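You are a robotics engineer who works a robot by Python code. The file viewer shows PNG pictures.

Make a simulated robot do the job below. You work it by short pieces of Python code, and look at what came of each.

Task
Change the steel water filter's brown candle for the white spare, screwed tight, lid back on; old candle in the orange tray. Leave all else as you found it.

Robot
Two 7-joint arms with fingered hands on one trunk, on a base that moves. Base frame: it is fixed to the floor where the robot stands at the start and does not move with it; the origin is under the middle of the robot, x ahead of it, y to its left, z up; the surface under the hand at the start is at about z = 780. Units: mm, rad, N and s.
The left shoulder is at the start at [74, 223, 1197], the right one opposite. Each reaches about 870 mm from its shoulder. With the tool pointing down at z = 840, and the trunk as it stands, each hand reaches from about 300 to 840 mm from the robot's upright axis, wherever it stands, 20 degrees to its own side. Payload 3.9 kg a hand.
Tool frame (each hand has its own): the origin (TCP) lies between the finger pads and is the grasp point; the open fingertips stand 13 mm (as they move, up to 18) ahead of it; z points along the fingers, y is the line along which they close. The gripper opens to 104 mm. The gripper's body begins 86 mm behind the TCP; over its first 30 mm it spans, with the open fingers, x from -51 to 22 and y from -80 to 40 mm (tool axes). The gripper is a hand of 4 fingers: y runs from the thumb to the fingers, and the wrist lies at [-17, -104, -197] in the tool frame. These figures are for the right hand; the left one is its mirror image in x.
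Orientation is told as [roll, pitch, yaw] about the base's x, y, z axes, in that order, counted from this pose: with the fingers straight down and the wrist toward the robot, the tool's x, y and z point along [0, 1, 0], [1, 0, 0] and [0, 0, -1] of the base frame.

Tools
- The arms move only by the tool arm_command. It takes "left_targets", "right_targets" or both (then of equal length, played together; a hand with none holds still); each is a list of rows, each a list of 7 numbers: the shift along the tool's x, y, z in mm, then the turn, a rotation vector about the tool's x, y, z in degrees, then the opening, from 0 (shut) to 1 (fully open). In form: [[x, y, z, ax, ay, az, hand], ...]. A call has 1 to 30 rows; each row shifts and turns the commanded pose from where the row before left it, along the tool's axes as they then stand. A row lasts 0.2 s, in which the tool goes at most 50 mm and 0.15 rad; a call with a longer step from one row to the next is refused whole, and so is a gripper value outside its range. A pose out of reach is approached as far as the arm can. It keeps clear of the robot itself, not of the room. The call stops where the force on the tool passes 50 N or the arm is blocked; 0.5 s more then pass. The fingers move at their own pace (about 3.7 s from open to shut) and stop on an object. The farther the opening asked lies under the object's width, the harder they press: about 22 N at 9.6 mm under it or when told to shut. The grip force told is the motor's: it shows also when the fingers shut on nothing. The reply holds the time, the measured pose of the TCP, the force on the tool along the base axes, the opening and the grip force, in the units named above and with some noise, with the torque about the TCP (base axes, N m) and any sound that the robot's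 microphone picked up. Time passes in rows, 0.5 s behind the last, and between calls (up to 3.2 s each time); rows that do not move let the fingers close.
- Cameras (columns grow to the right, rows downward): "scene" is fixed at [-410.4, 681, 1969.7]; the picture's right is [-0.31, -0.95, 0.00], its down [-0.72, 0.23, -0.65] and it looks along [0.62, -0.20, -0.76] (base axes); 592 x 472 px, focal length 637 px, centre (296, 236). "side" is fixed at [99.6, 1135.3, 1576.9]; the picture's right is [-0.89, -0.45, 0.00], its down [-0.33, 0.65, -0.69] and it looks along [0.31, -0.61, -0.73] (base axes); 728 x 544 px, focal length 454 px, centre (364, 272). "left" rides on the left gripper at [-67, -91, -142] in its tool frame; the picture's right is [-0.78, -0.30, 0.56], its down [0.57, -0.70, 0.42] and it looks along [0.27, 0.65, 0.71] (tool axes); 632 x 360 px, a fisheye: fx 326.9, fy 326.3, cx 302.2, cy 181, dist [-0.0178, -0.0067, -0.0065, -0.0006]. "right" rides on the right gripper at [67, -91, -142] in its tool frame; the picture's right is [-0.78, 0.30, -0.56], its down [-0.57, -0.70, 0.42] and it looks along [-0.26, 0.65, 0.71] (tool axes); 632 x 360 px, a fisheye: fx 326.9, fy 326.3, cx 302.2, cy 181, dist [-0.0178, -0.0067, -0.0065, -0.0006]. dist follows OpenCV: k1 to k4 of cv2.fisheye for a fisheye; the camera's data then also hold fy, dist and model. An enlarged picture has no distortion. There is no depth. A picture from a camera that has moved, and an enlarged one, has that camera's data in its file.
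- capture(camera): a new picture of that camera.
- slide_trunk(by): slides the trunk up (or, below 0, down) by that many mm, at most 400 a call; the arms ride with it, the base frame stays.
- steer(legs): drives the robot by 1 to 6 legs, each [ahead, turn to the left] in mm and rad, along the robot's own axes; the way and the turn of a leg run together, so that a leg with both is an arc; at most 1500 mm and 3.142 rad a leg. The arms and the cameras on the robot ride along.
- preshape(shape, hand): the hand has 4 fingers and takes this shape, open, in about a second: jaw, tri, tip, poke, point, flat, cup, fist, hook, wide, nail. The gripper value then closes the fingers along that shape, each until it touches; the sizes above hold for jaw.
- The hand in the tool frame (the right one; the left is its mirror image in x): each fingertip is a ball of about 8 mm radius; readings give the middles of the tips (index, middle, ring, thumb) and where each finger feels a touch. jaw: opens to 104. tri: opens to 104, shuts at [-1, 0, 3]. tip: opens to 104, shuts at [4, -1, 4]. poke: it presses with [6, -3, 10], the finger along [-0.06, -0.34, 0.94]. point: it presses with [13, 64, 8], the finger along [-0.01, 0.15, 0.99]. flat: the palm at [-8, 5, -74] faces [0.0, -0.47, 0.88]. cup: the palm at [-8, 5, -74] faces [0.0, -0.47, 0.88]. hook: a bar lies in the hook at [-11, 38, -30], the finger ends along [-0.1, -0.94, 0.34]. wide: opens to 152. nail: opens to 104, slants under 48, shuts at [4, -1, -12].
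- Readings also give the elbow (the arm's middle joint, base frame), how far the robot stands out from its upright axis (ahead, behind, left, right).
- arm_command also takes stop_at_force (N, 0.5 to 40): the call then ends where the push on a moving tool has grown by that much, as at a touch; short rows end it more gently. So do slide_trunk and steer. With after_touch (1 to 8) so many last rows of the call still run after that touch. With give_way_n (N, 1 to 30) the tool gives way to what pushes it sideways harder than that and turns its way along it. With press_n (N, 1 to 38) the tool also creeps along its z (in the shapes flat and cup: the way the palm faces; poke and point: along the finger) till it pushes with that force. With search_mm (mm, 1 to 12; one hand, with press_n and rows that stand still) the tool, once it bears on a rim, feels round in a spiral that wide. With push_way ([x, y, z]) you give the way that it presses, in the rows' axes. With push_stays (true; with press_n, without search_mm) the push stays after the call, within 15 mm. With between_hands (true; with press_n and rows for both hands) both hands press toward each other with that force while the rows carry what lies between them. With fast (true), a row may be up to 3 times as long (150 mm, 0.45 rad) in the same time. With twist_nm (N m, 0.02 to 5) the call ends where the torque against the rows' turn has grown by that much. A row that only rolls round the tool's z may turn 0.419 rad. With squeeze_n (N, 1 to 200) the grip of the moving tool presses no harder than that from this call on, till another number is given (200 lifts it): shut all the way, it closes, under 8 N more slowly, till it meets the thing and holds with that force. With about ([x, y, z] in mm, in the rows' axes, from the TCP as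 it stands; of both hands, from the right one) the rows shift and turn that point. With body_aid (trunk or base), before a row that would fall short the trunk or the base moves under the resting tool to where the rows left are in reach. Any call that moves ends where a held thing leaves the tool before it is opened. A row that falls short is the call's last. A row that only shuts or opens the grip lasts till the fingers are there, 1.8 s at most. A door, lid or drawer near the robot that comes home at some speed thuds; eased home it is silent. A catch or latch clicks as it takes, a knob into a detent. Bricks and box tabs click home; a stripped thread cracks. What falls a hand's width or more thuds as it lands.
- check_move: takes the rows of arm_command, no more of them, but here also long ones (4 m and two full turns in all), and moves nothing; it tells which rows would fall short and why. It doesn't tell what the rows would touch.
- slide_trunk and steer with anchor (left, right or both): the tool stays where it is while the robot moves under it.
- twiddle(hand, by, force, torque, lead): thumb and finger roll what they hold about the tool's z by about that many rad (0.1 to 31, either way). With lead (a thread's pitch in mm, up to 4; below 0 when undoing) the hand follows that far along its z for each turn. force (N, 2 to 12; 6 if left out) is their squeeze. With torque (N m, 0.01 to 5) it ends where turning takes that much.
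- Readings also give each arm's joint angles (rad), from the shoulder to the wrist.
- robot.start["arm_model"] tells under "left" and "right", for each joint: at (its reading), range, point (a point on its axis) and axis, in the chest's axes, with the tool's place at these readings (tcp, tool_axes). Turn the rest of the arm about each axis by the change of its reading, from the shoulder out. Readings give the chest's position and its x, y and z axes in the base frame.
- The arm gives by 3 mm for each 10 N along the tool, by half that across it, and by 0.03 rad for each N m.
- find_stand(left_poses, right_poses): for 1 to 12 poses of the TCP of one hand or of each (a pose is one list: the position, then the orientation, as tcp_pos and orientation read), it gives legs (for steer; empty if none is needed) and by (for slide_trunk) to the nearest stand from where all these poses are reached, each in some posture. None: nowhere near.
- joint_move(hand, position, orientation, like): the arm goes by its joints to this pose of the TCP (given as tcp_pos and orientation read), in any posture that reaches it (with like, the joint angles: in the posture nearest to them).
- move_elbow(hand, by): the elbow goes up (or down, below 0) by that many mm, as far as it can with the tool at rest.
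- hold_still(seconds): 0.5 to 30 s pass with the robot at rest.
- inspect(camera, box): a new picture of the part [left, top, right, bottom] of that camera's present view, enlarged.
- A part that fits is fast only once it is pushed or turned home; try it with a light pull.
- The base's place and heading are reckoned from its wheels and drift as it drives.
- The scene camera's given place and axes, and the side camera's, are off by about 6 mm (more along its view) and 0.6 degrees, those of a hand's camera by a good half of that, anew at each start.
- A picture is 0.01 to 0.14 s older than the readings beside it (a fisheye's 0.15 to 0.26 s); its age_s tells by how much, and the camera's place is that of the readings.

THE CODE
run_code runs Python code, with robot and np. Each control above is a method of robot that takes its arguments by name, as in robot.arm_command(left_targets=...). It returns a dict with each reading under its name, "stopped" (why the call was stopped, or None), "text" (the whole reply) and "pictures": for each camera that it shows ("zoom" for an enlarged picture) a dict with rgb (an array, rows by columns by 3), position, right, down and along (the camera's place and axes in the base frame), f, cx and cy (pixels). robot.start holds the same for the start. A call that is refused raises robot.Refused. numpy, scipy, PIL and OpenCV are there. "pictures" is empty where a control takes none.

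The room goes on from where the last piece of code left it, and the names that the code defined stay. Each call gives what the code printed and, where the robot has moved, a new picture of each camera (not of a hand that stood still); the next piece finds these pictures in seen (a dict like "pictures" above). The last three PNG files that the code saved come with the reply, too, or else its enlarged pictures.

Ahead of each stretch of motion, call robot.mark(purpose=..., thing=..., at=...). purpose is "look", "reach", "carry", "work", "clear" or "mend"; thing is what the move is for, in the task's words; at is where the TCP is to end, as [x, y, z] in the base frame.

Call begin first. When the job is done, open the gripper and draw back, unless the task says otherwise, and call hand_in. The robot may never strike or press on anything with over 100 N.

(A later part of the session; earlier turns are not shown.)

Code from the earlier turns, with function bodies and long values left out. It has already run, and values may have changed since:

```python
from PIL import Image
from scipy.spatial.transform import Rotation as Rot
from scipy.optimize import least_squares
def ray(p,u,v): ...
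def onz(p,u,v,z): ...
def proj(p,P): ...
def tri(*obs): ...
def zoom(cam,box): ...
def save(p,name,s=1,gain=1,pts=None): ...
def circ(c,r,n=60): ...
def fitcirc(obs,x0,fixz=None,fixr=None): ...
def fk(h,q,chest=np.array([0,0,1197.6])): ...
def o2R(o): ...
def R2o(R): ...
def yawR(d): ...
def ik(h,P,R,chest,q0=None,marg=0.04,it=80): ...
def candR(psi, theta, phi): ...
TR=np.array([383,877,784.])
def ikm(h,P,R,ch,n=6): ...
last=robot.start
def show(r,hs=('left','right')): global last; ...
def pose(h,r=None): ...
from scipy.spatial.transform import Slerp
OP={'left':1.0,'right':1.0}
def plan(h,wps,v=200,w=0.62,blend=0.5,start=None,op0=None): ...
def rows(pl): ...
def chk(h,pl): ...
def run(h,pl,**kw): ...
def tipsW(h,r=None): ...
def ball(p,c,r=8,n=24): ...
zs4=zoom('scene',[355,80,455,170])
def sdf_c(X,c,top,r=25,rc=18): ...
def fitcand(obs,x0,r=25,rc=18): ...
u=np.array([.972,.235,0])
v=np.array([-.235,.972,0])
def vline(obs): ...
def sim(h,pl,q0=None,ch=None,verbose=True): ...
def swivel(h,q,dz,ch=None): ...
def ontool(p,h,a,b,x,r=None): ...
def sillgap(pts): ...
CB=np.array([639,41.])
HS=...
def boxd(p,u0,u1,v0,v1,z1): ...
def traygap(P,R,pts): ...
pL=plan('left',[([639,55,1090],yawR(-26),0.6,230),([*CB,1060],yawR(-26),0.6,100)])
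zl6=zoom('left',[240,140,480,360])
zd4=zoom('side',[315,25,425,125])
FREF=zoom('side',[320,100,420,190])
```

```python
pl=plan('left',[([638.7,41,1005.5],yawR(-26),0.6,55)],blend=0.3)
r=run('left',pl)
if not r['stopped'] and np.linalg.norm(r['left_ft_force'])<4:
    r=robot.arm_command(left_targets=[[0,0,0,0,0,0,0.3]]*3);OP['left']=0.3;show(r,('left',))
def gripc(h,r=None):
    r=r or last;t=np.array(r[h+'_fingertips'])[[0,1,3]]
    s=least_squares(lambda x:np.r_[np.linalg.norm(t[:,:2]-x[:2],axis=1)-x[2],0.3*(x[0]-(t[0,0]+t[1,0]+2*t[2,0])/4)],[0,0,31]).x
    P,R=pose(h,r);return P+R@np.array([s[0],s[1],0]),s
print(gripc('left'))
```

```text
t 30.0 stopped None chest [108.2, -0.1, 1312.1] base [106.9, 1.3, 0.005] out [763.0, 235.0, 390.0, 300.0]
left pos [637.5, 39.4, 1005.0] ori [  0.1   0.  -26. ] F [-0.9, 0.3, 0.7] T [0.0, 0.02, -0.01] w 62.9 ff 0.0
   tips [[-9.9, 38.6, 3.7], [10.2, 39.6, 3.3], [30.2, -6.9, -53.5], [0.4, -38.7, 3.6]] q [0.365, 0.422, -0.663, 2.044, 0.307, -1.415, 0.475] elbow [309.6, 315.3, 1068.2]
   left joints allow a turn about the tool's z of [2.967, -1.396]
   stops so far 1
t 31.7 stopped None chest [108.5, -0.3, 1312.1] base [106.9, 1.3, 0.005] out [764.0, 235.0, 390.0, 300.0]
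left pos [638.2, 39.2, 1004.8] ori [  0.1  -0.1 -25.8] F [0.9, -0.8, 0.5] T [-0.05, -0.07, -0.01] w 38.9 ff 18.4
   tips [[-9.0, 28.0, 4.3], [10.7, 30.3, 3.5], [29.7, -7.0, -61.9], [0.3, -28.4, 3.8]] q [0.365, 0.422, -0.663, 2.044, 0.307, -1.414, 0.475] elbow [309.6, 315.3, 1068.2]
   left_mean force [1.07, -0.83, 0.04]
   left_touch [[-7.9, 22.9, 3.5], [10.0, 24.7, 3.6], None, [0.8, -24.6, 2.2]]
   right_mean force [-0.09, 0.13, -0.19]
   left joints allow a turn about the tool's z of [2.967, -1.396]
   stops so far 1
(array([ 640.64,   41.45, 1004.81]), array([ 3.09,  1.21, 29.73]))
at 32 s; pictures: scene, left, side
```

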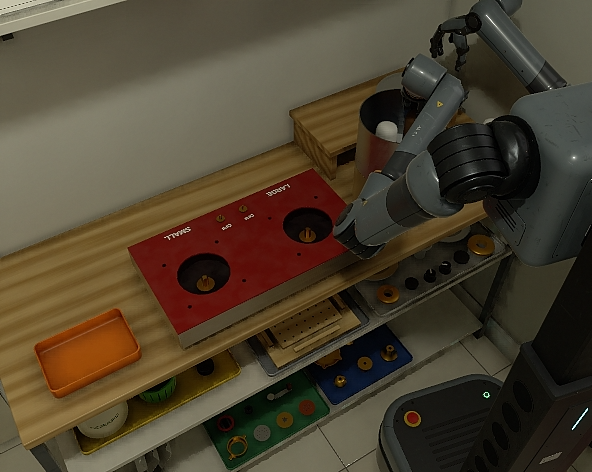

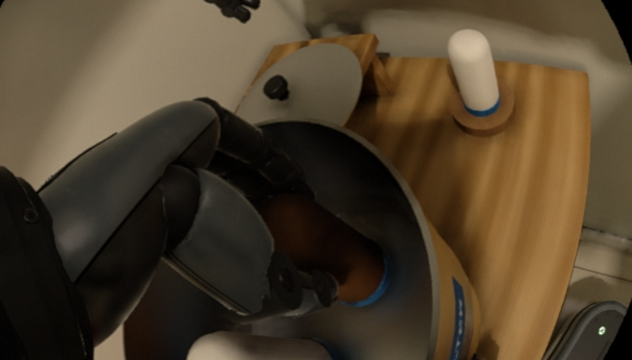

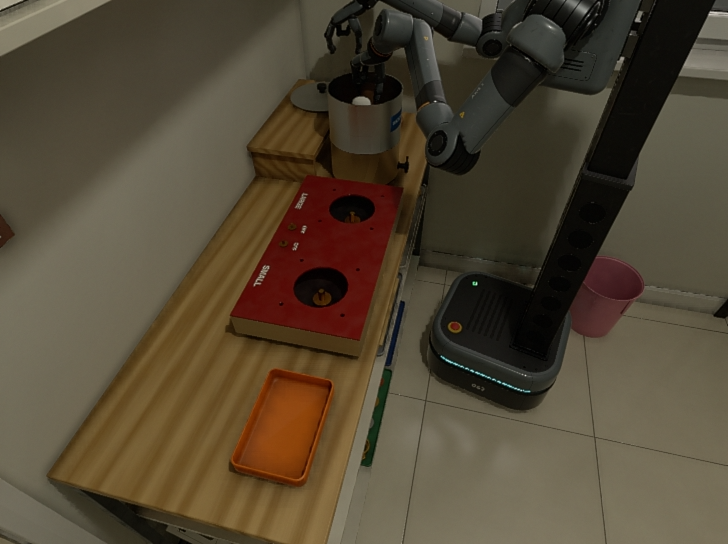

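```python
CB=np.array([639.4,41.0]);G0=last
def turnrows(h,deg,op,dz=0,C=None,step=8,ease=True):
    P,R=pose(h);C=np.array([*(CB if C is None else C),P[2]])
    n=int(np.ceil(abs(deg)/step+(1 if ease else 0)));w=np.ones(n)
    if ease and n>2:w[0]=w[-1]=0.5
    f=np.r_[0,np.cumsum(w)/w.sum()];pl=[]
    for t in f:
        Q=Rot.from_euler('z',deg*t,degrees=True).as_matrix();pl.append((C+Q@(P-C)+[0,0,dz*t],Q@R,op))
    return pl
zc0=zoom('left',[270,170,420,320])
robot.mark(purpose='work',thing="brown candle (unscrew)",at=[639,41,1006])
r=run('left',turnrows('left',26,0.24,dz=0.2,step=4),twist_nm=1.2)
z=zoom('side',[320,100,420,190]);save(z,'c.png',gain=1.6)
zc1=zoom('left',[270,170,420,320]);save(zc0,'a.png',gain=2.5);save(zc1,'b.png',gain=2.5)
```

```text
t 33.8 stopped None chest [108.3, 0.2, 1312.1] base [106.9, 1.3, 0.006] out [763.0, 235.0, 345.0, 300.0]
left pos [638.9, 39.6, 1005.2] ori [-0.1 -0.2 -0.1] F [1.1, -0.2, 1.3] T [0.0, 0.04, -0.04] w 39.0 ff 21.7
   tips [[-9.0, 28.0, 4.3], [10.7, 30.3, 3.5], [30.3, -4.9, -64.0], [0.3, -28.4, 3.8]] q [0.363, 0.281, -0.726, 1.972, -0.033, -1.597, 0.862] elbow [310.3, 275.2, 1055.8]
   left_touch [[-7.6, 22.7, 3.6], [9.5, 25.1, 4.2], None, [-0.5, -24.0, 3.3]]
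   left joints allow a turn about the tool's z of [3.316, -0.873]
   stops so far 1
at 34 s; pictures: scene, left, side, c.png, a.png, b.png
```

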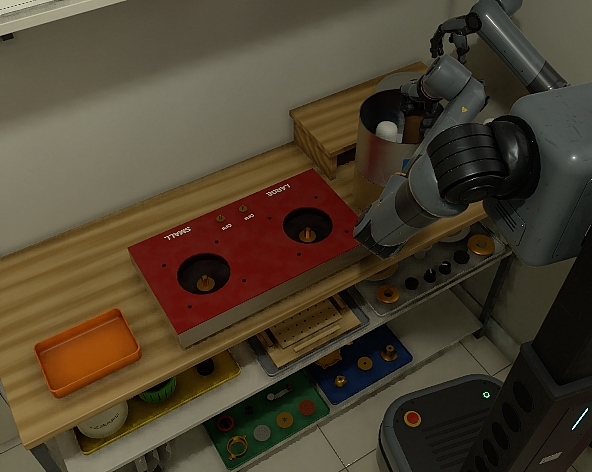

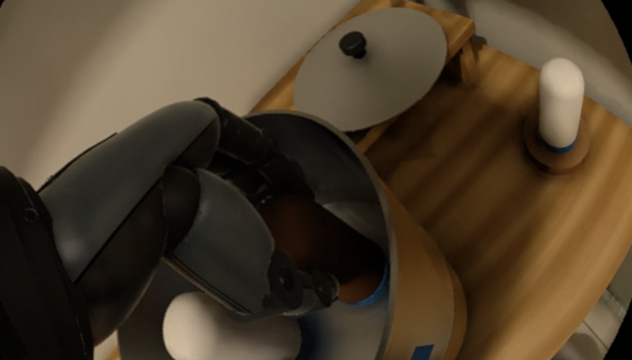

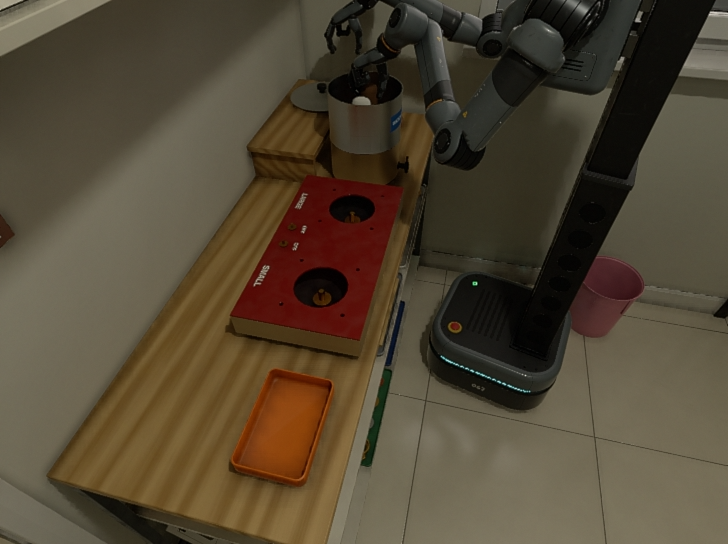

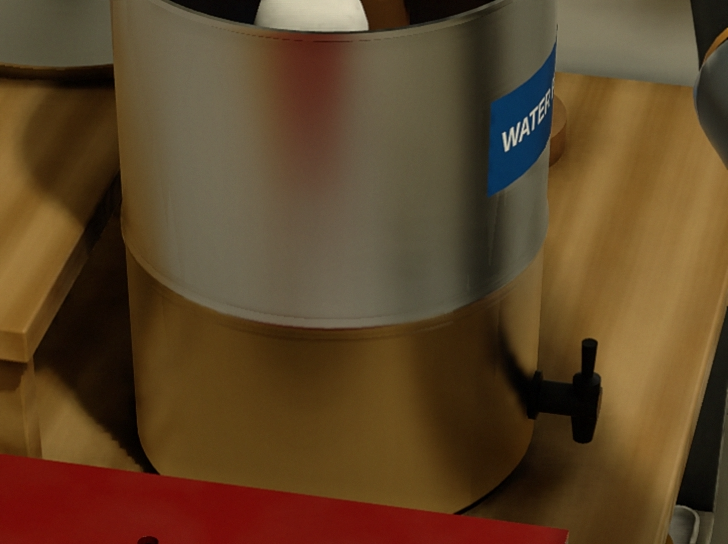

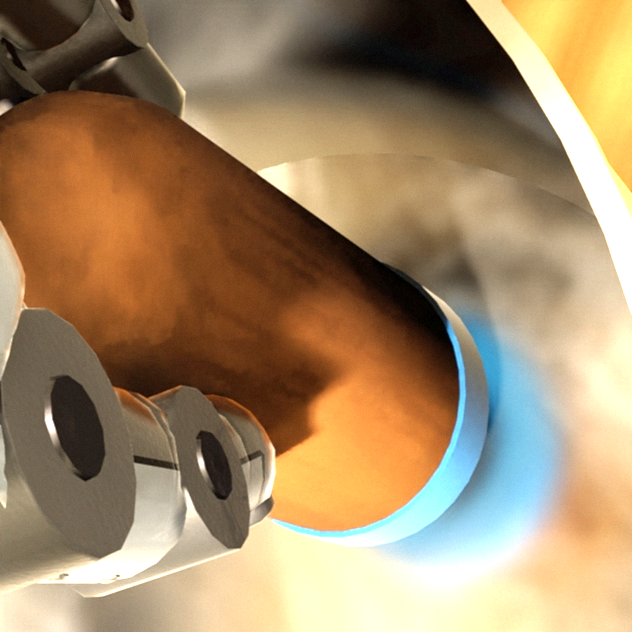

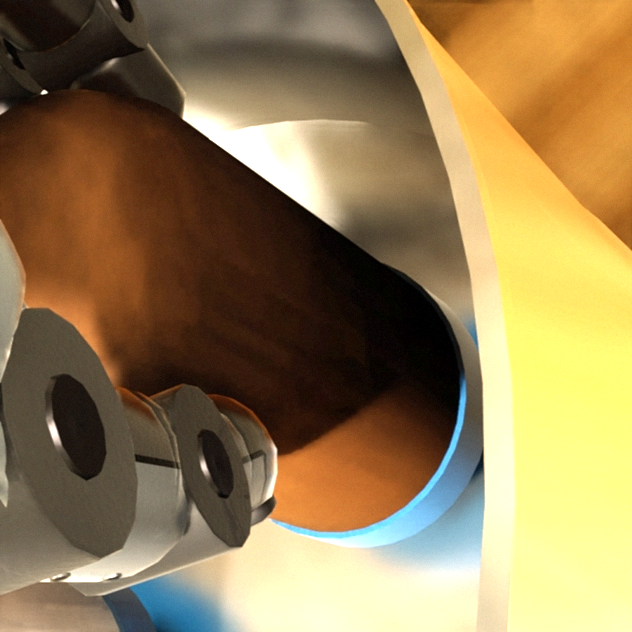

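```python
def yaw(h): return np.degrees(last[h+'_orientation'][2])
r=run('left',turnrows('left',48-yaw('left'),0.24),press_n=4.5,push_way=[0,0,-1]);print(gripc('left'))
```

```text
t 35.7 stopped None chest [110.1, 0.0, 1313.1] base [106.9, 1.3, 0.005] out [765.0, 235.0, 287.0, 300.0]
left pos [642.7, 39.7, 1005.6] ori [ 0.2  0.2 48. ] F [4.7, 0.7, -5.8] T [0.03, -0.1, -0.01] w 38.4 ff 21.9
   tips [[-9.0, 28.0, 4.3], [11.6, 29.2, 3.9], [30.3, -4.9, -64.0], [-0.7, -29.2, 3.5]] q [0.456, -0.024, -0.7, 1.649, -0.4, -1.993, 1.459] elbow [324.3, 185.6, 1060.0]
   left_touch [[-8.6, 23.2, 4.3], [10.5, 24.3, 3.4], None, [-1.7, -24.0, 3.1]]
   left joints allow a turn about the tool's z of [4.189, 0.0]
   stops so far 1
(array([ 641.43,   41.59, 1005.6 ]), array([ 2.21,  0.56, 29.9 ]))
at 36 s; pictures: scene, left, side
```

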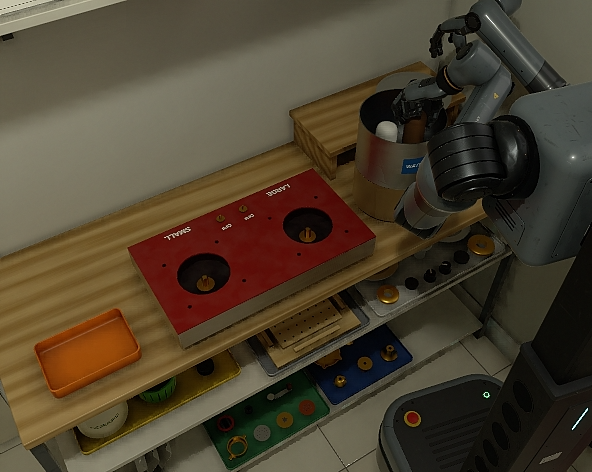

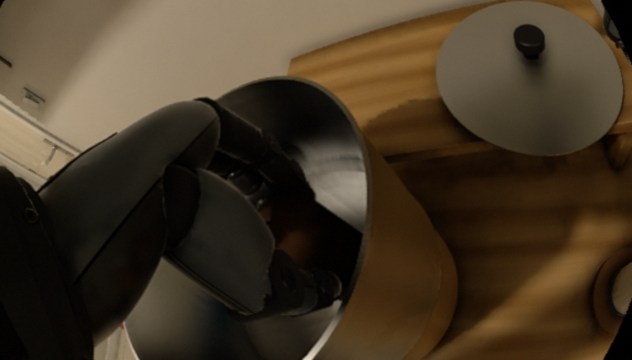

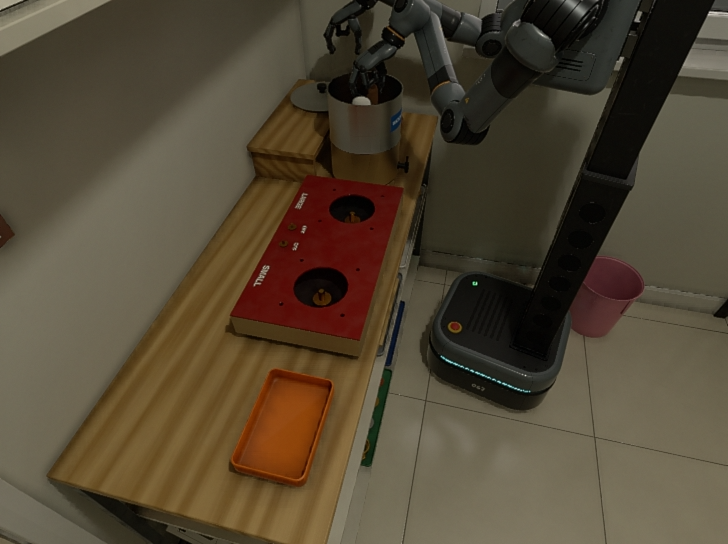

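```python
CB=np.array([640.4,41.2]);CH0=np.array([108.2,0,1312.1]);total=74
def unloaded(h):
    P,R=pose(h);F=np.array(last[h+'_ft_force']);d=np.array(last['chest position'])-CH0;d[2]=0
    return P-d-F*np.array([.15,.15,.3]),R
def regrip(h,yw,z,opn=0.52,cl=0.24,off=(0.7,0.3)):
    P,R=unloaded(h);R2=yawR(yw);P2=np.array([*CB,z])-R2@np.array([*off,0])
    n=int(np.ceil(abs(yw-yaw(h))/8.3));sl=Slerp([0,1],Rot.from_matrix(np.array([R,R2])))
    pl=[(P+(P2-P)*t,sl(t).as_matrix(),opn) for t in np.linspace(0,1,n+1)]
    rw=[[0,0,0,0,0,0,opn]]+rows(pl)+[[0,0,0,0,0,0,cl]]
    r=robot.arm_command(**{h+'_targets':rw});OP[h]=cl;show(r,(h,));print('   centre',gripc(h));return r
r=regrip('left',-26,1005.5)
if not r['stopped'] and np.linalg.norm(r['left_ft_force'])<7:
    y0=yaw('left');r=run('left',turnrows('left',45-y0,0.24,dz=0.5),press_n=4.5,push_way=[0,0,-1]);total+=yaw('left')-y0;print(gripc('left'),total)
```

```text
t 40.2 stopped None chest [107.1, 0.0, 1313.5] base [106.9, 1.3, 0.005] out [764.0, 235.0, 397.0, 300.0]
left pos [638.8, 40.7, 1006.3] ori [  0.2   0.1 -26. ] F [-1.9, -0.5, -0.5] T [0.05, 0.04, -0.02] w 38.9 ff 22.1
   tips [[-9.0, 28.0, 4.3], [11.3, 28.0, 4.2], [29.2, -6.3, -59.6], [-0.1, -29.7, 2.4]] q [0.389, 0.454, -0.679, 2.044, 0.333, -1.407, 0.499] elbow [313.4, 326.1, 1074.5]
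   left_touch [[-7.1, 22.9, 3.8], [10.4, 23.4, 4.3], None, [0.4, -24.5, 2.9]]
   left joints allow a turn about the tool's z of [2.967, -1.222]
   stops so far 1
   centre (array([ 639.26,   41.56, 1006.3 ]), array([ 0.98,  0.03, 29.75]))
t 42.6 stopped None chest [109.3, -0.5, 1312.8] base [106.9, 1.3, 0.006] out [764.0, 235.0, 290.0, 300.0]
left pos [641.7, 40.3, 1007.1] ori [ 0.1  0.  45.4] F [-1.2, 2.6, -3.1] T [0.04, 0.06, 0.01] w 37.5 ff 21.6
   tips [[-9.0, 28.0, 4.3], [11.3, 28.0, 4.2], [30.5, -3.9, -63.2], [-0.1, -29.7, 2.4]] q [0.468, 0.023, -0.728, 1.681, -0.347, -1.986, 1.456] elbow [328.7, 199.4, 1062.6]
   left_touch [[-6.6, 22.9, 4.4], [10.1, 24.1, 3.9], None, [0.8, -24.9, 3.2]]
   left joints allow a turn about the tool's z of [4.189, 0.0]
   stops so far 1
(array([ 641.03,   41.01, 1007.1 ]), array([ 0.98,  0.03, 29.75])) 145.39054127330058
at 43 s; pictures: scene, side
```

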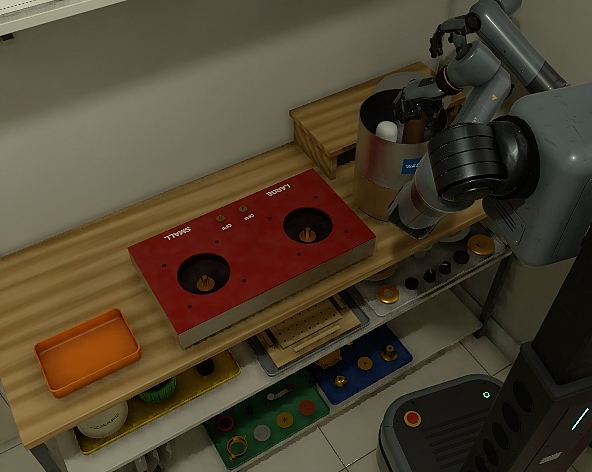

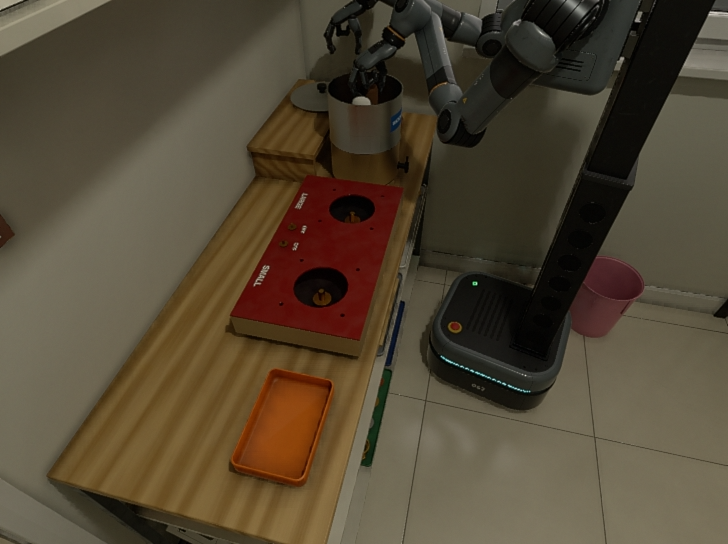

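```python
CL=[]
for k in range(4):
    r=regrip('left',-27,1005.0+total/360*2.5);CL.append(r)
    if r['stopped'] or np.linalg.norm(r['left_ft_force'])>7:break
    y0=yaw('left');z0=r['left_tcp_pos'][2]
    r=run('left',turnrows('left',46-y0,0.24,dz=0.8),press_n=5.5,push_way=[0,0,-1]);CL.append(r);total+=yaw('left')-y0;print('   ',gripc('left'),'TOTAL',total,'rise',r['left_tcp_pos'][2]-z0)
    if r['stopped'] or r['left_tcp_pos'][2]-z0>2.5 or r['left_ft_force'][2]>-3.2:break
```

```text
t 47.1 stopped None chest [107.7, 0.7, 1311.6] base [106.9, 1.3, 0.005] out [764.0, 235.0, 400.0, 300.0]
left pos [638.7, 39.6, 1007.6] ori [  0.1   0.  -27.4] F [-2.8, 0.2, 0.1] T [0.03, -0.01, 0.02] w 38.8 ff 22.2
   tips [[-9.3, 27.0, 3.6], [11.3, 28.0, 4.2], [29.6, -6.6, -59.2], [0.2, -31.1, 2.8]] q [0.394, 0.461, -0.675, 2.046, 0.358, -1.4, 0.48] elbow [316.4, 325.6, 1074.7]
   left_touch [[-7.1, 21.6, 3.8], [9.4, 22.9, 4.4], None, [-0.6, -24.9, 3.2]]
   left joints allow a turn about the tool's z of [2.967, -1.396]
   stops so far 1
   centre (array([ 638.76,   41.69, 1007.6 ]), array([ 1.88, -0.91, 30.24]))
t 49.7 stopped None chest [106.8, -1.1, 1311.7] base [106.9, 1.3, 0.006] out [764.0, 235.0, 290.0, 300.0]
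left pos [642.8, 41.2, 1008.8] ori [ 0.1  0.1 46.1] F [-1.1, 2.3, -4.6] T [0.1, -0.03, -0.02] w 37.4 ff 21.5
   tips [[-8.9, 27.0, 3.8], [11.3, 28.0, 4.2], [30.3, -5.3, -64.2], [0.8, -31.1, 2.6]] q [0.476, 0.021, -0.726, 1.672, -0.342, -1.995, 1.47] elbow [332.7, 197.5, 1067.0]
   left_touch [[-7.3, 21.8, 4.0], [10.3, 23.5, 3.3], None, [1.4, -24.7, 3.4]]
   left joints allow a turn about the tool's z of [4.189, 0.0]
   stops so far 1
    (array([ 640.61,   42.01, 1008.8 ]), array([ 2.15, -0.93, 30.19])) TOTAL 218.9010263885852 rise 1.1999999999999318
t 55.0 stopped None chest [106.6, -1.4, 1311.7] base [106.9, 1.3, 0.005] out [764.0, 235.0, 399.0, 300.0]
left pos [637.9, 39.2, 1007.6] ori [  0.    0.2 -26.8] F [0.0, -0.1, -0.7] T [-0.01, 0.05, 0.0] w 39.9 ff 16.5
   tips [[-8.9, 27.0, 3.8], [11.3, 28.0, 4.2], [30.1, -7.1, -60.5], [0.5, -30.8, 2.9]] q [0.396, 0.459, -0.682, 2.046, 0.349, -1.405, 0.494] elbow [316.9, 322.9, 1075.6]
   left_touch [[-6.3, 21.7, 4.1], [8.6, 23.7, 4.2], None, [-0.1, -25.5, 3.1]]
   left joints allow a turn about the tool's z of [2.793, -1.396]
   stops so far 1
   centre (array([ 638.15,   41.43, 1007.6 ]), array([ 2.1 , -0.79, 30.05]))
t 57.5 stopped None chest [108.4, 1.0, 1312.9] base [106.9, 1.3, 0.006] out [764.0, 235.0, 290.0, 299.0]
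left pos [643.0, 39.8, 1008.1] ori [-0.5  0.2 46. ] F [0.5, 4.7, -6.2] T [0.03, 0.0, -0.04] w 37.3 ff 21.8
   tips [[-8.9, 27.0, 3.8], [10.9, 29.2, 3.8], [30.1, -5.3, -64.0], [0.8, -29.6, 2.8]] q [0.475, 0.021, -0.726, 1.677, -0.339, -1.99, 1.473] elbow [330.3, 197.9, 1064.5]
   left_touch [[-7.0, 22.2, 4.0], [9.1, 23.4, 4.2], None, [1.3, -24.9, 3.4]]
   left joints allow a turn about the tool's z of [4.189, 0.0]
   stops so far 1
    (array([ 640.79,   42.09, 1008.07]), array([ 3.18,  0.11, 29.79])) TOTAL 291.72396214971286 rise 0.5
t 63.0 stopped None chest [108.1, -0.1, 1312.6] base [106.9, 1.3, 0.005] out [764.0, 235.0, 401.0, 300.0]
left pos [640.3, 39.5, 1008.2] ori [ -0.4   0.2 -27.3] F [-1.5, -2.1, -0.8] T [-0.01, 0.01, 0.04] w 38.4 ff 22.2
   tips [[-9.5, 26.8, 3.8], [10.4, 27.8, 3.9], [30.0, -7.0, -61.6], [0.7, -30.0, 2.6]] q [0.398, 0.466, -0.677, 2.047, 0.367, -1.401, 0.489] elbow [320.2, 325.4, 1077.6]
   left_touch [[-8.4, 22.3, 4.5], [9.8, 23.9, 4.0], None, [0.6, -24.8, 2.5]]
   left joints allow a turn about the tool's z of [2.967, -1.222]
   stops so far 1
   centre (array([ 640.55,   41.04, 1008.19]), array([ 1.49, -0.48, 29.53]))
t 65.5 stopped None chest [109.9, -1.4, 1311.4] base [107.0, 1.3, 0.006] out [765.0, 235.0, 289.0, 300.0]
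left pos [643.7, 40.8, 1010.2] ori [-0.1 -0.2 45.8] F [0.3, -1.4, -6.1] T [-0.03, 0.0, -0.05] w 37.4 ff 22.4
   tips [[-9.5, 26.8, 3.8], [10.4, 27.8, 3.9], [30.2, -5.2, -64.4], [0.7, -30.0, 2.6]] q [0.478, 0.031, -0.733, 1.682, -0.335, -1.998, 1.473] elbow [332.4, 199.9, 1065.5]
   left_touch [[-8.3, 22.5, 4.6], [10.1, 24.0, 3.8], None, [1.2, -24.8, 3.1]]
   left joints allow a turn about the tool's z of [4.189, 0.0]
   stops so far 1
    (array([ 642.3 ,   41.49, 1010.2 ]), array([ 1.49, -0.48, 29.53])) TOTAL 364.8333768084059 rise 2.0
t 70.0 stopped None chest [107.1, 0.1, 1312.0] base [106.9, 1.3, 0.005] out [764.0, 235.0, 401.0, 300.0]
left pos [636.5, 37.7, 1007.7] ori [ -0.2  -0.2 -26.5] F [-0.3, 0.1, 0.5] T [-0.01, 0.03, 0.04] w 39.3 ff 15.8
   tips [[-8.9, 26.3, 3.4], [11.5, 29.0, 4.5], [30.5, -6.6, -60.4], [0.7, -30.0, 2.6]] q [0.393, 0.466, -0.686, 2.053, 0.347, -1.396, 0.504] elbow [316.8, 329.9, 1075.9]
   left_touch [[-6.1, 21.4, 3.9], [10.2, 24.2, 4.8], None, [1.2, -24.3, 2.0]]
   left joints allow a turn about the tool's z of [2.793, -1.222]
   stops so far 1
   centre (array([ 637.99,   41.3 , 1007.68]), array([ 3.89, -0.28, 29.88]))
t 72.7 stopped None chest [107.1, 1.3, 1312.3] base [106.9, 1.3, 0.006] out [764.0, 235.0, 290.0, 299.0]
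left pos [644.1, 38.0, 1008.1] ori [-0.1 -0.3 46. ] F [-1.9, 2.9, -5.9] T [-0.03, 0.02, 0.01] w 38.2 ff 21.9
   tips [[-8.9, 26.3, 3.4], [11.5, 29.0, 4.5], [29.8, -4.6, -63.1], [1.0, -29.9, 3.0]] q [0.483, 0.023, -0.735, 1.667, -0.339, -1.991, 1.477] elbow [335.2, 195.8, 1062.6]
   left_touch [[-6.4, 21.7, 3.9], [9.8, 24.5, 4.2], None, [2.0, -23.5, 2.2]]
   left joints allow a turn about the tool's z of [4.189, 0.0]
   stops so far 1
    (array([ 641.13,   40.58, 1008.09]), array([ 3.92, -0.21, 29.82])) TOTAL 437.312537892455 rise 0.39999999999997726
at 73 s; pictures: scene, side
```

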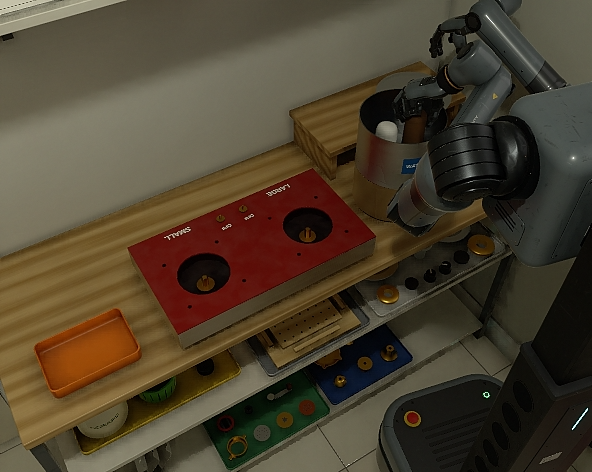

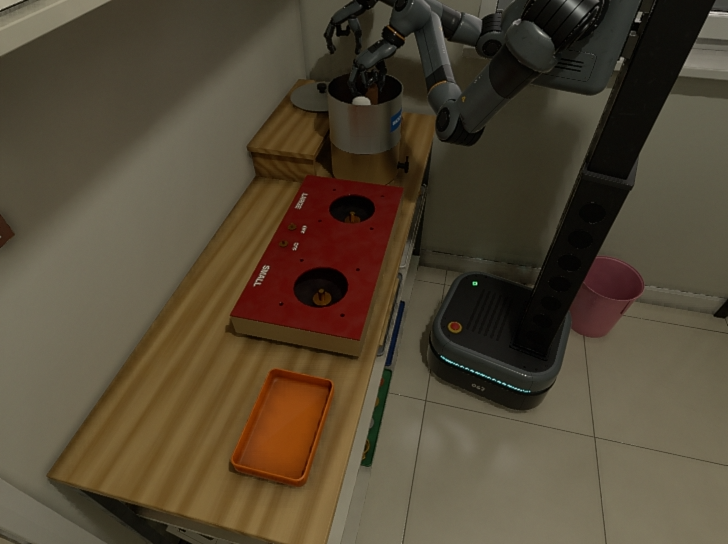

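```python
z1=zoom('scene',[355,80,455,170]);z2=zoom('side',[315,25,425,125])
Image.fromarray(np.clip(np.hstack([zs4['rgb'][100:350,200:480],z1['rgb'][100:350,200:480]])*2.5,0,255).astype(np.uint8)).resize((1120,500)).save('a.png')
Image.fromarray(np.clip(np.hstack([zd4['rgb'][250:450,240:470],z2['rgb'][250:450,240:470]])*3.,0,255).astype(np.uint8)).resize((1150,500)).save('b.png')
```

```text
at 73 s; pictures: a.png, b.png
```

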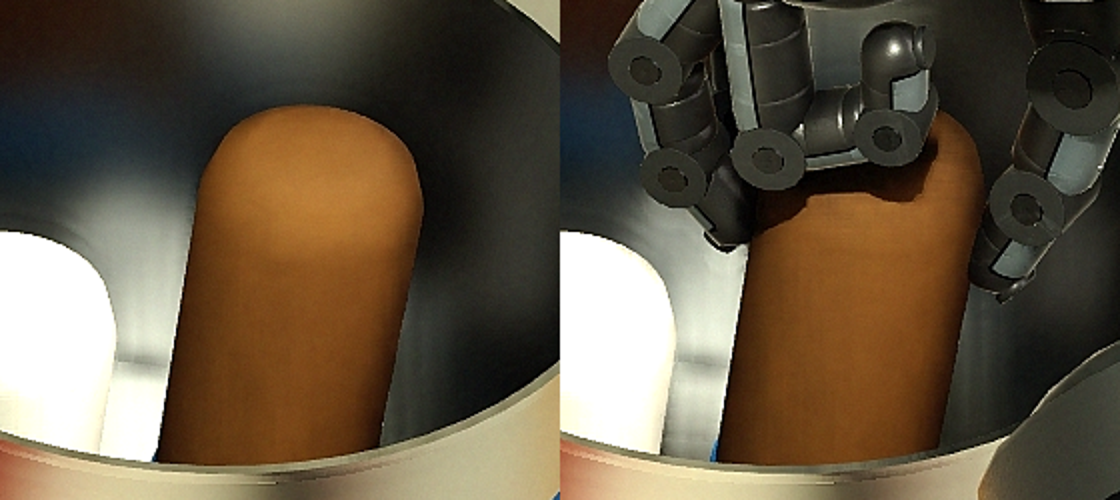

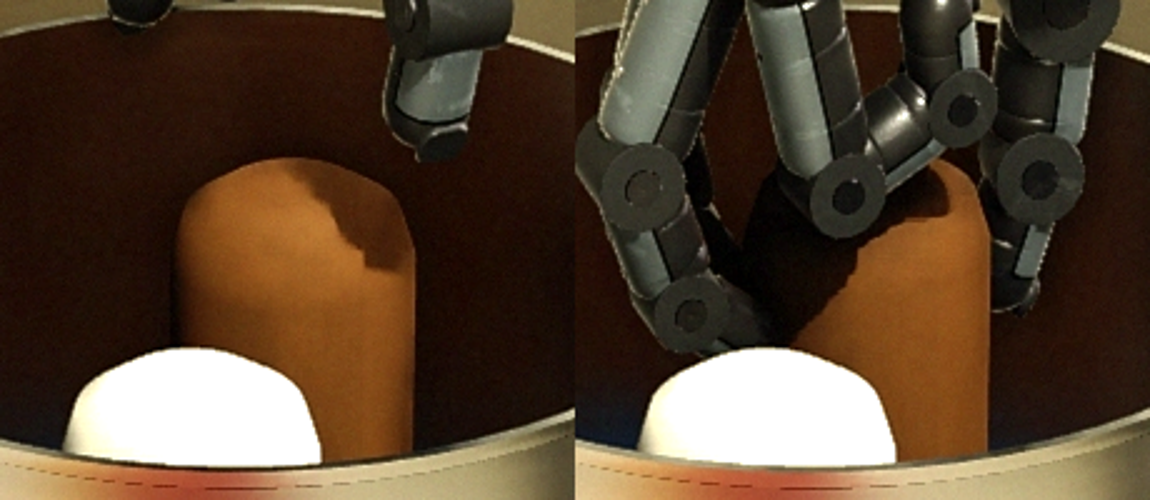

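```python
for k in range(5):
    r=regrip('left',-27,1004.0+total/360*3.5,off=(-1.2,0.8));CL.append(r)
    if r['stopped'] or np.linalg.norm(r['left_ft_force'])>7:break
    y0=yaw('left');z0=r['left_tcp_pos'][2]
    r=run('left',turnrows('left',46-y0,0.24,dz=0.8,C=gripc('left')[0][:2]*0.5+CB*0.5),press_n=5.5,push_way=[0,0,-1]);CL.append(r);total+=yaw('left')-y0;print('   ',gripc('left'),'TOTAL',total,'rise',r['left_tcp_pos'][2]-z0)
    if r['stopped'] or r['left_tcp_pos'][2]-z0>2.8 or r['left_ft_force'][2]>-3.2:break
```

```text
t 78.1 stopped None chest [108.4, -0.4, 1311.7] base [106.9, 1.3, 0.005] out [764.0, 235.0, 405.0, 300.0]
left pos [640.4, 43.3, 1009.7] ori [  0.1   0.  -27. ] F [0.7, -0.9, -0.1] T [-0.03, -0.01, -0.02] w 39.3 ff 22.0
   tips [[-9.3, 30.2, 4.0], [10.4, 28.1, 3.7], [30.9, -7.0, -60.4], [-0.9, -29.0, 3.1]] q [0.396, 0.482, -0.677, 2.058, 0.368, -1.396, 0.49] elbow [316.6, 332.3, 1078.7]
   left_touch [[-7.8, 24.2, 2.9], [10.0, 24.9, 3.9], None, [-0.1, -23.3, 2.7]]
   left joints allow a turn about the tool's z of [2.967, -1.396]
   stops so far 1
   centre (array([ 640.45,   41.27, 1009.7 ]), array([-1.79,  0.96, 29.97]))
t 80.7 stopped None chest [109.3, -1.1, 1312.9] base [107.0, 1.3, 0.005] out [765.0, 235.0, 290.0, 300.0]
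left pos [638.5, 41.8, 1010.6] ori [ 0.3  0.3 46. ] F [2.5, 0.4, -6.3] T [0.04, -0.05, -0.04] w 38.9 ff 21.6
   tips [[-9.3, 30.2, 4.0], [10.4, 28.1, 3.7], [29.6, -5.2, -65.0], [-0.9, -29.0, 3.1]] q [0.475, 0.037, -0.737, 1.7, -0.326, -2.012, 1.473] elbow [331.3, 204.1, 1064.1]
   left_touch [[-8.4, 24.4, 3.6], [10.1, 23.4, 4.6], None, [-1.3, -24.5, 3.2]]
   left joints allow a turn about the tool's z of [4.189, 0.0]
   stops so far 1
    (array([ 640.45,   41.25, 1010.58]), array([-1.79,  0.96, 29.97])) TOTAL 510.30736099212186 rise 0.8999999999999773
t 85.3 stopped None chest [109.2, -0.6, 1312.5] base [106.9, 1.3, 0.005] out [764.0, 235.0, 407.0, 300.0]
left pos [640.0, 41.9, 1008.5] ori [  0.1  -0.1 -27. ] F [0.1, -0.5, 0.3] T [-0.05, -0.05, 0.03] w 38.0 ff 21.9
   tips [[-9.4, 26.4, 4.6], [11.0, 27.2, 4.7], [30.2, -7.4, -60.9], [-0.2, -29.6, 2.6]] q [0.405, 0.49, -0.691, 2.054, 0.367, -1.388, 0.506] elbow [320.9, 331.8, 1081.7]
   left_touch [[-7.1, 23.0, 4.3], [8.6, 22.3, 4.0], None, [0.1, -25.1, 3.0]]
   left joints allow a turn about the tool's z of [2.967, -1.396]
   stops so far 1
   centre (array([ 640.22,   43.42, 1008.5 ]), array([ 1.45, -0.5 , 29.15]))
t 87.9 stopped None chest [108.1, -0.1, 1311.7] base [106.9, 1.3, 0.006] out [764.0, 235.0, 291.0, 300.0]
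left pos [640.4, 42.1, 1009.5] ori [-0.2 -0.3 45.8] F [-0.5, 0.4, -3.0] T [0.04, -0.05, -0.02] w 36.9 ff 21.8
   tips [[-9.4, 26.4, 4.6], [11.0, 27.2, 4.7], [29.2, -5.1, -63.7], [1.5, -30.6, 3.3]] q [0.478, 0.047, -0.742, 1.695, -0.319, -2.0, 1.484] elbow [333.5, 202.2, 1064.9]
   left_touch [[-7.1, 22.3, 3.7], [8.5, 21.4, 3.8], None, [0.1, -24.7, 2.4]]
   left joints allow a turn about the tool's z of [4.189, 0.0]
   stops so far 1
    (array([ 638.5 ,   42.57, 1009.49]), array([ 1.69, -0.99, 29.61])) TOTAL 583.1875925327626 rise 1.0
at 88 s; pictures: scene, left, side
```

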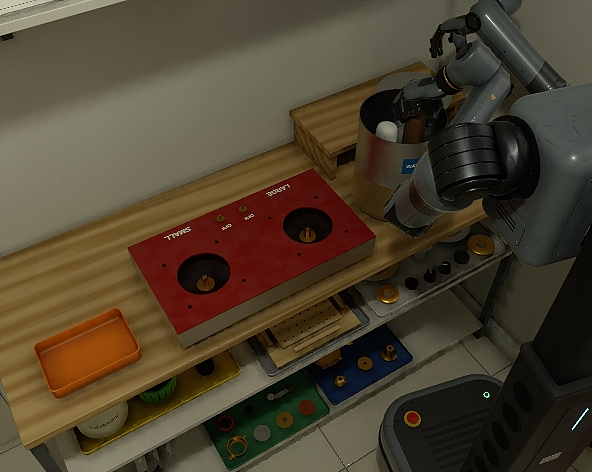

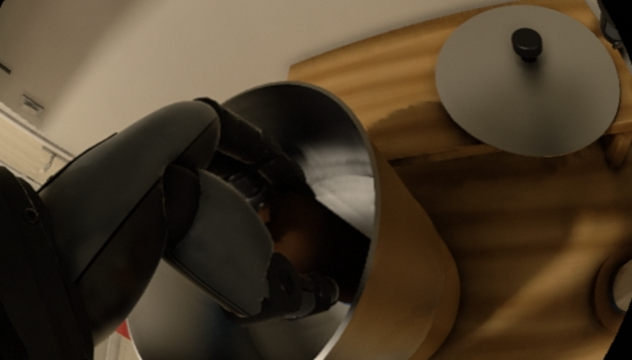

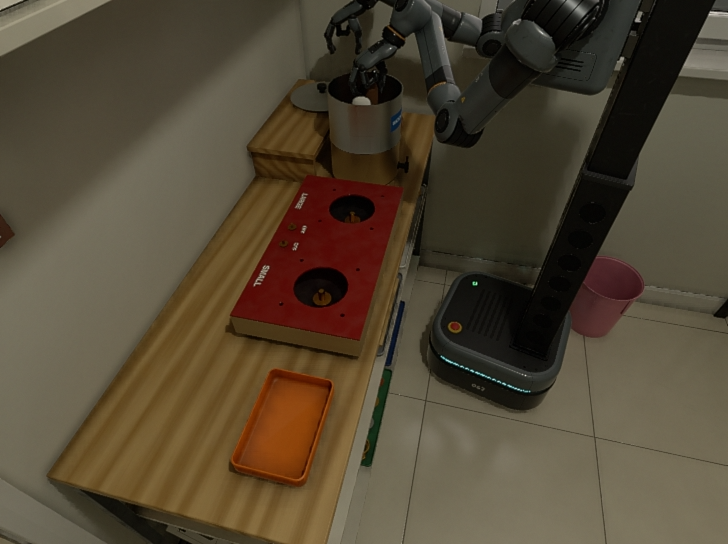

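```python
r=robot.arm_command(left_targets=[[0,0,-2,0,0,0,0.24]]*2+[[0,0,-4,0,0,0,0.24]]*5,stop_at_force=4);show(r,('left',));print(gripc('left'))
```

```text
t 88.9 stopped stopped in row 2 (left hand): the force on the tool changed by as much as was asked; the commanded pose now lies on the row's line, as far along as the tool got chest [107.8, 0.2, 1311.8] base [106.9, 1.3, 0.005] out [764.0, 235.0, 291.0, 299.0]
left pos [640.3, 42.1, 1009.4] ori [-0.3 -0.1 45.7] F [-2.6, 1.2, 0.0] T [-0.01, 0.01, -0.01] w 36.8 ff 21.8
   tips [[-9.4, 26.4, 4.6], [11.0, 27.2, 4.7], [29.6, -4.2, -64.4], [-0.2, -31.3, 3.2]] q [0.478, 0.045, -0.744, 1.695, -0.321, -1.998, 1.482] elbow [332.5, 203.5, 1063.8]
   left_touch [[-7.2, 22.2, 4.1], [9.2, 22.3, 4.8], None, [0.6, -25.2, 2.9]]
   left joints allow a turn about the tool's z of [4.189, 0.0]
   stops so far 1
   stopped in row 2 (left hand) the force on the tool changed by as much as was asked; the commanded pose now lies on the row's line, as far along as the tool got
(array([ 638.3 ,   42.14, 1009.39]), array([ 1.46, -1.37, 29.97]))
at 89 s; pictures: scene, side
```

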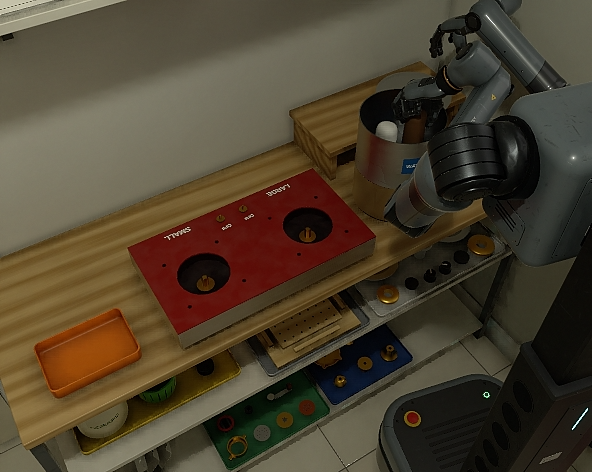

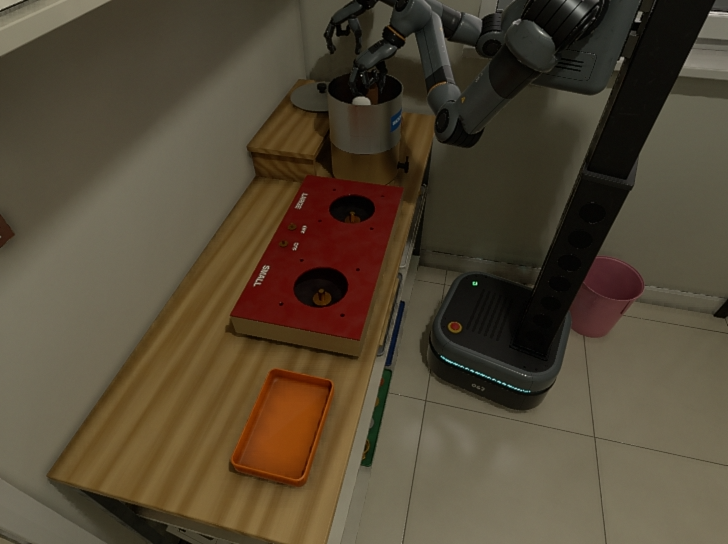

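```python
for k in range(4):
    r=regrip('left',-27,1004.0+total/360*3.5,off=(-0.3,0.5));CL.append(r)
    if r['stopped'] or np.linalg.norm(r['left_ft_force'])>7:break
    y0=yaw('left');z0=r['left_tcp_pos'][2]
    r=run('left',turnrows('left',46-y0,0.24,dz=0.8,C=gripc('left')[0][:2]*0.5+CB*0.5),press_n=5.5,push_way=[0,0,-1]);CL.append(r);total+=yaw('left')-y0;print('   ',gripc('left'),'TOTAL',total,'rise',r['left_tcp_pos'][2]-z0)
    if r['stopped'] or r['left_tcp_pos'][2]-z0>2.8 or r['left_ft_force'][2]>-2.6:break
```

```text
t 93.4 stopped None chest [108.2, 0.5, 1311.9] base [106.9, 1.3, 0.005] out [764.0, 235.0, 405.0, 300.0]
left pos [639.8, 41.0, 1009.0] ori [  0.2   0.  -26.8] F [-1.7, 0.0, 0.8] T [0.04, 0.07, 0.06] w 39.1 ff 21.7
   tips [[-8.2, 27.9, 3.8], [11.3, 28.6, 3.5], [30.2, -7.2, -61.1], [0.6, -29.7, 3.2]] q [0.41, 0.485, -0.688, 2.053, 0.368, -1.401, 0.508] elbow [322.0, 330.6, 1081.5]
   left_touch [[-7.6, 22.3, 4.4], [8.7, 22.9, 3.5], None, [1.3, -25.2, 3.6]]
   left joints allow a turn about the tool's z of [2.967, -1.222]
   stops so far 1
   centre (array([ 640.83,   42.86, 1009.01]), array([ 2.12,  0.08, 29.82]))
t 96.0 stopped None chest [108.6, 0.6, 1311.9] base [106.9, 1.3, 0.005] out [764.0, 235.0, 290.0, 300.0]
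left pos [641.0, 42.5, 1011.5] ori [ 0.4  0.2 46.2] F [-2.6, 0.0, -5.7] T [-0.05, 0.0, -0.03] w 37.1 ff 21.7
   tips [[-8.7, 26.6, 4.4], [10.9, 26.8, 3.8], [29.1, -4.8, -64.6], [0.6, -29.7, 3.2]] q [0.492, 0.044, -0.738, 1.688, -0.307, -2.016, 1.484] elbow [334.3, 201.0, 1068.7]
   left_touch [[-8.1, 23.2, 4.3], [8.3, 23.3, 3.0], None, [0.9, -24.8, 3.1]]
   left joints allow a turn about the tool's z of [4.189, 0.0]
   stops so far 1
    (array([ 639.66,   42.88, 1011.51]), array([ 1.23, -0.65, 29.05])) TOTAL 656.1251198529163 rise 2.5
t 100.5 stopped None chest [108.2, 0.6, 1311.5] base [106.9, 1.3, 0.005] out [764.0, 235.0, 407.0, 300.0]
left pos [641.1, 42.5, 1010.7] ori [  0.1  -0.1 -27. ] F [-2.2, 0.8, -0.3] T [0.0, 0.05, 0.02] w 39.0 ff 21.9
   tips [[-8.7, 27.3, 3.5], [10.9, 26.8, 3.8], [30.1, -7.7, -60.2], [-0.5, -31.6, 3.2]] q [0.41, 0.489, -0.686, 2.054, 0.375, -1.395, 0.504] elbow [318.9, 331.4, 1079.2]
   left_touch [[-8.2, 22.5, 3.6], [9.6, 22.8, 3.9], None, [1.2, -25.2, 2.4]]
   left joints allow a turn about the tool's z of [2.967, -1.222]
   stops so far 1
   centre (array([ 639.96,   43.48, 1010.7 ]), array([ 0.35, -1.46, 30.15]))
t 103.1 stopped None chest [108.5, -0.4, 1311.6] base [107.0, 1.3, 0.005] out [765.0, 235.0, 291.0, 300.0]
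left pos [640.0, 43.7, 1011.1] ori [-0.3 -0.1 45.7] F [0.2, -1.3, -7.4] T [0.05, 0.0, -0.03] w 37.3 ff 21.5
   tips [[-8.7, 27.3, 3.5], [11.3, 28.5, 4.6], [30.3, -5.2, -63.1], [1.4, -30.8, 2.4]] q [0.48, 0.052, -0.744, 1.707, -0.314, -2.007, 1.484] elbow [335.0, 203.3, 1060.1]
   left_touch [[-7.8, 23.4, 3.7], [9.5, 23.3, 3.7], None, [0.9, -24.9, 3.4]]
   left joints allow a turn about the tool's z of [4.189, 0.0]
   stops so far 1
    (array([ 637.78,   45.04, 1011.09]), array([ 2.53, -0.59, 30.23])) TOTAL 728.8907598345309 rise 0.39999999999997726
t 108.4 stopped None chest [107.3, 0.3, 1311.0] base [106.9, 1.3, 0.005] out [764.0, 235.0, 405.0, 300.0]
left pos [639.5, 40.6, 1011.5] ori [  0.3   0.3 -26.6] F [-1.4, -0.3, 0.0] T [-0.01, 0.03, -0.03] w 40.1 ff 22.2
   tips [[-8.7, 26.9, 3.8], [11.3, 28.5, 4.6], [30.0, -6.0, -59.9], [0.2, -30.6, 2.6]] q [0.419, 0.485, -0.693, 2.053, 0.37, -1.41, 0.517] elbow [324.6, 332.3, 1079.0]
   left_touch [[-6.5, 22.9, 4.1], [10.3, 22.9, 3.8], None, [1.1, -25.4, 2.7]]
   left joints allow a turn about the tool's z of [2.967, -1.222]
   stops so far 1
   centre (array([ 640.18,   43.34, 1011.52]), array([ 2.75, -0.62, 30.08]))
t 111.0 stopped None chest [108.0, 0.0, 1312.1] base [106.9, 1.3, 0.006] out [764.0, 235.0, 291.0, 299.0]
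left pos [642.6, 40.4, 1013.1] ori [ 0.1  0.6 45.7] F [0.1, 1.4, -3.5] T [0.04, -0.07, -0.03] w 37.1 ff 22.4
   tips [[-8.7, 26.9, 3.8], [11.3, 28.5, 4.6], [29.5, -5.2, -63.9], [0.3, -31.1, 3.0]] q [0.499, 0.049, -0.74, 1.693, -0.29, -2.018, 1.487] elbow [335.3, 204.1, 1068.7]
   left_touch [[-7.6, 23.4, 4.3], [10.0, 23.4, 3.7], None, [1.1, -24.5, 2.7]]
   left joints allow a turn about the tool's z of [4.189, 0.0]
   stops so far 1
    (array([ 640.01,   41.71, 1013.11]), array([ 2.77, -0.87, 30.32])) TOTAL 801.2553293595538 rise 1.6000000000000227
t 115.5 stopped None chest [108.7, -0.2, 1311.6] base [106.9, 1.3, 0.005] out [764.0, 235.0, 398.0, 300.0]
left pos [640.0, 42.0, 1012.4] ori [  0.1   0.3 -26.7] F [-0.3, -1.1, 0.0] T [-0.04, 0.02, -0.03] w 39.0 ff 22.0
   tips [[-9.0, 28.5, 3.3], [11.3, 28.5, 4.6], [29.6, -6.7, -60.2], [0.3, -31.1, 3.0]] q [0.396, 0.456, -0.665, 2.054, 0.358, -1.422, 0.482] elbow [317.3, 320.4, 1076.7]
   left_touch [[-6.9, 24.4, 3.7], [10.0, 23.8, 4.8], None, [0.3, -23.9, 2.8]]
   left joints allow a turn about the tool's z of [2.967, -1.222]
   stops so far 1
   centre (array([ 640.07,   43.11, 1012.4 ]), array([ 1.03, -0.44, 30.67]))
t 118.0 stopped None chest [107.5, 0.4, 1312.9] base [106.9, 1.3, 0.005] out [764.0, 235.0, 289.0, 300.0]
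left pos [639.4, 40.7, 1013.6] ori [-0.4  0.5 45.7] F [4.0, -1.6, -5.5] T [-0.02, -0.04, -0.04] w 38.3 ff 22.0
   tips [[-9.0, 28.5, 3.3], [11.3, 28.5, 4.6], [29.7, -5.3, -63.2], [0.3, -31.1, 3.0]] q [0.471, 0.028, -0.724, 1.703, -0.337, -2.004, 1.459] elbow [329.2, 198.2, 1061.4]
   left_touch [[-7.0, 24.3, 3.9], [9.6, 23.7, 3.3], None, [-0.4, -24.2, 3.0]]
   left joints allow a turn about the tool's z of [4.189, 0.0]
   stops so far 1
    (array([ 638.36,   41.1 , 1013.6 ]), array([ 1.03, -0.44, 30.67])) TOTAL 873.6771946640898 rise 1.2000000000000455
at 118 s; pictures: scene, left, side
```

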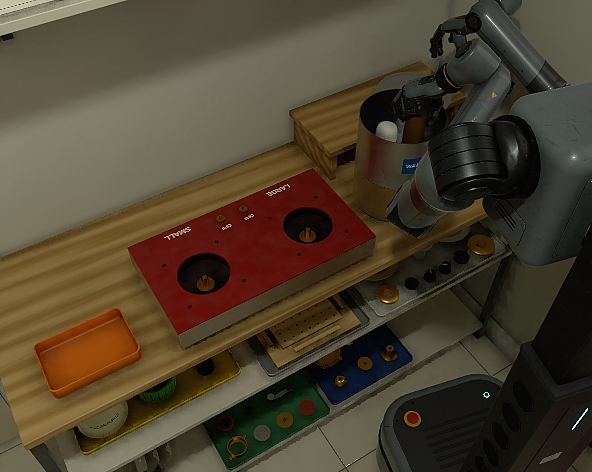

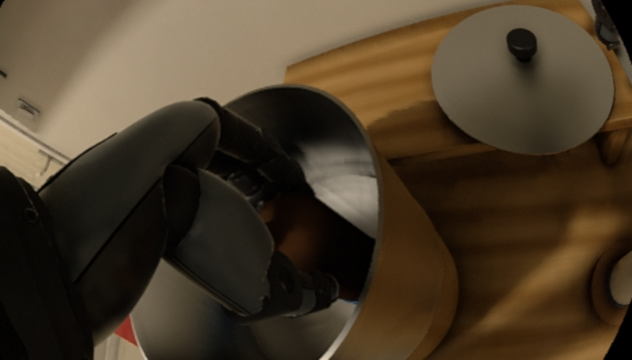

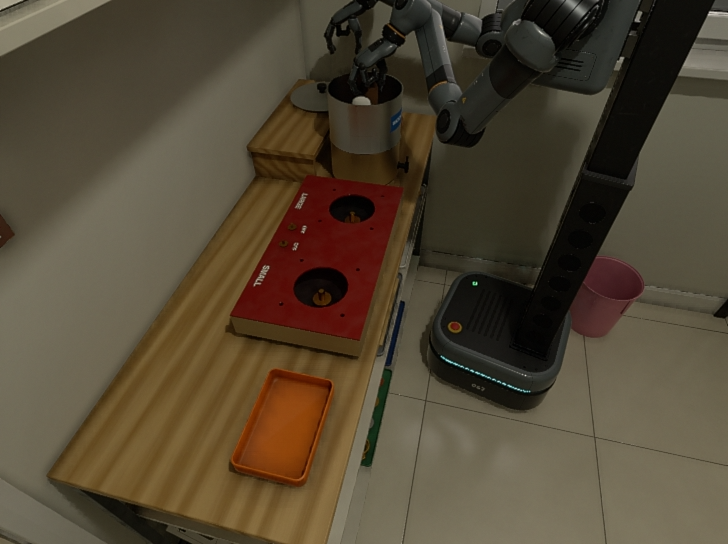

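```python
z3=zoom('scene',[355,80,455,170]);z4=zoom('side',[315,25,425,125])
Image.fromarray(np.clip(np.hstack([z['rgb'][110:350,250:440] for z in (zs4,z1,z3)])*2.5,0,255).astype(np.uint8)).resize((1425,600),Image.BICUBIC).save('a.png')
Image.fromarray(np.clip(np.hstack([z['rgb'][270:450,290:430] for z in (zd4,z2,z4)])*3.,0,255).astype(np.uint8)).resize((1470,630),Image.BICUBIC).save('b.png')
save(zoom('left',[270,170,420,320]),'c.png',gain=3)
```

```text
at 118 s; pictures: a.png, b.png, c.png
```

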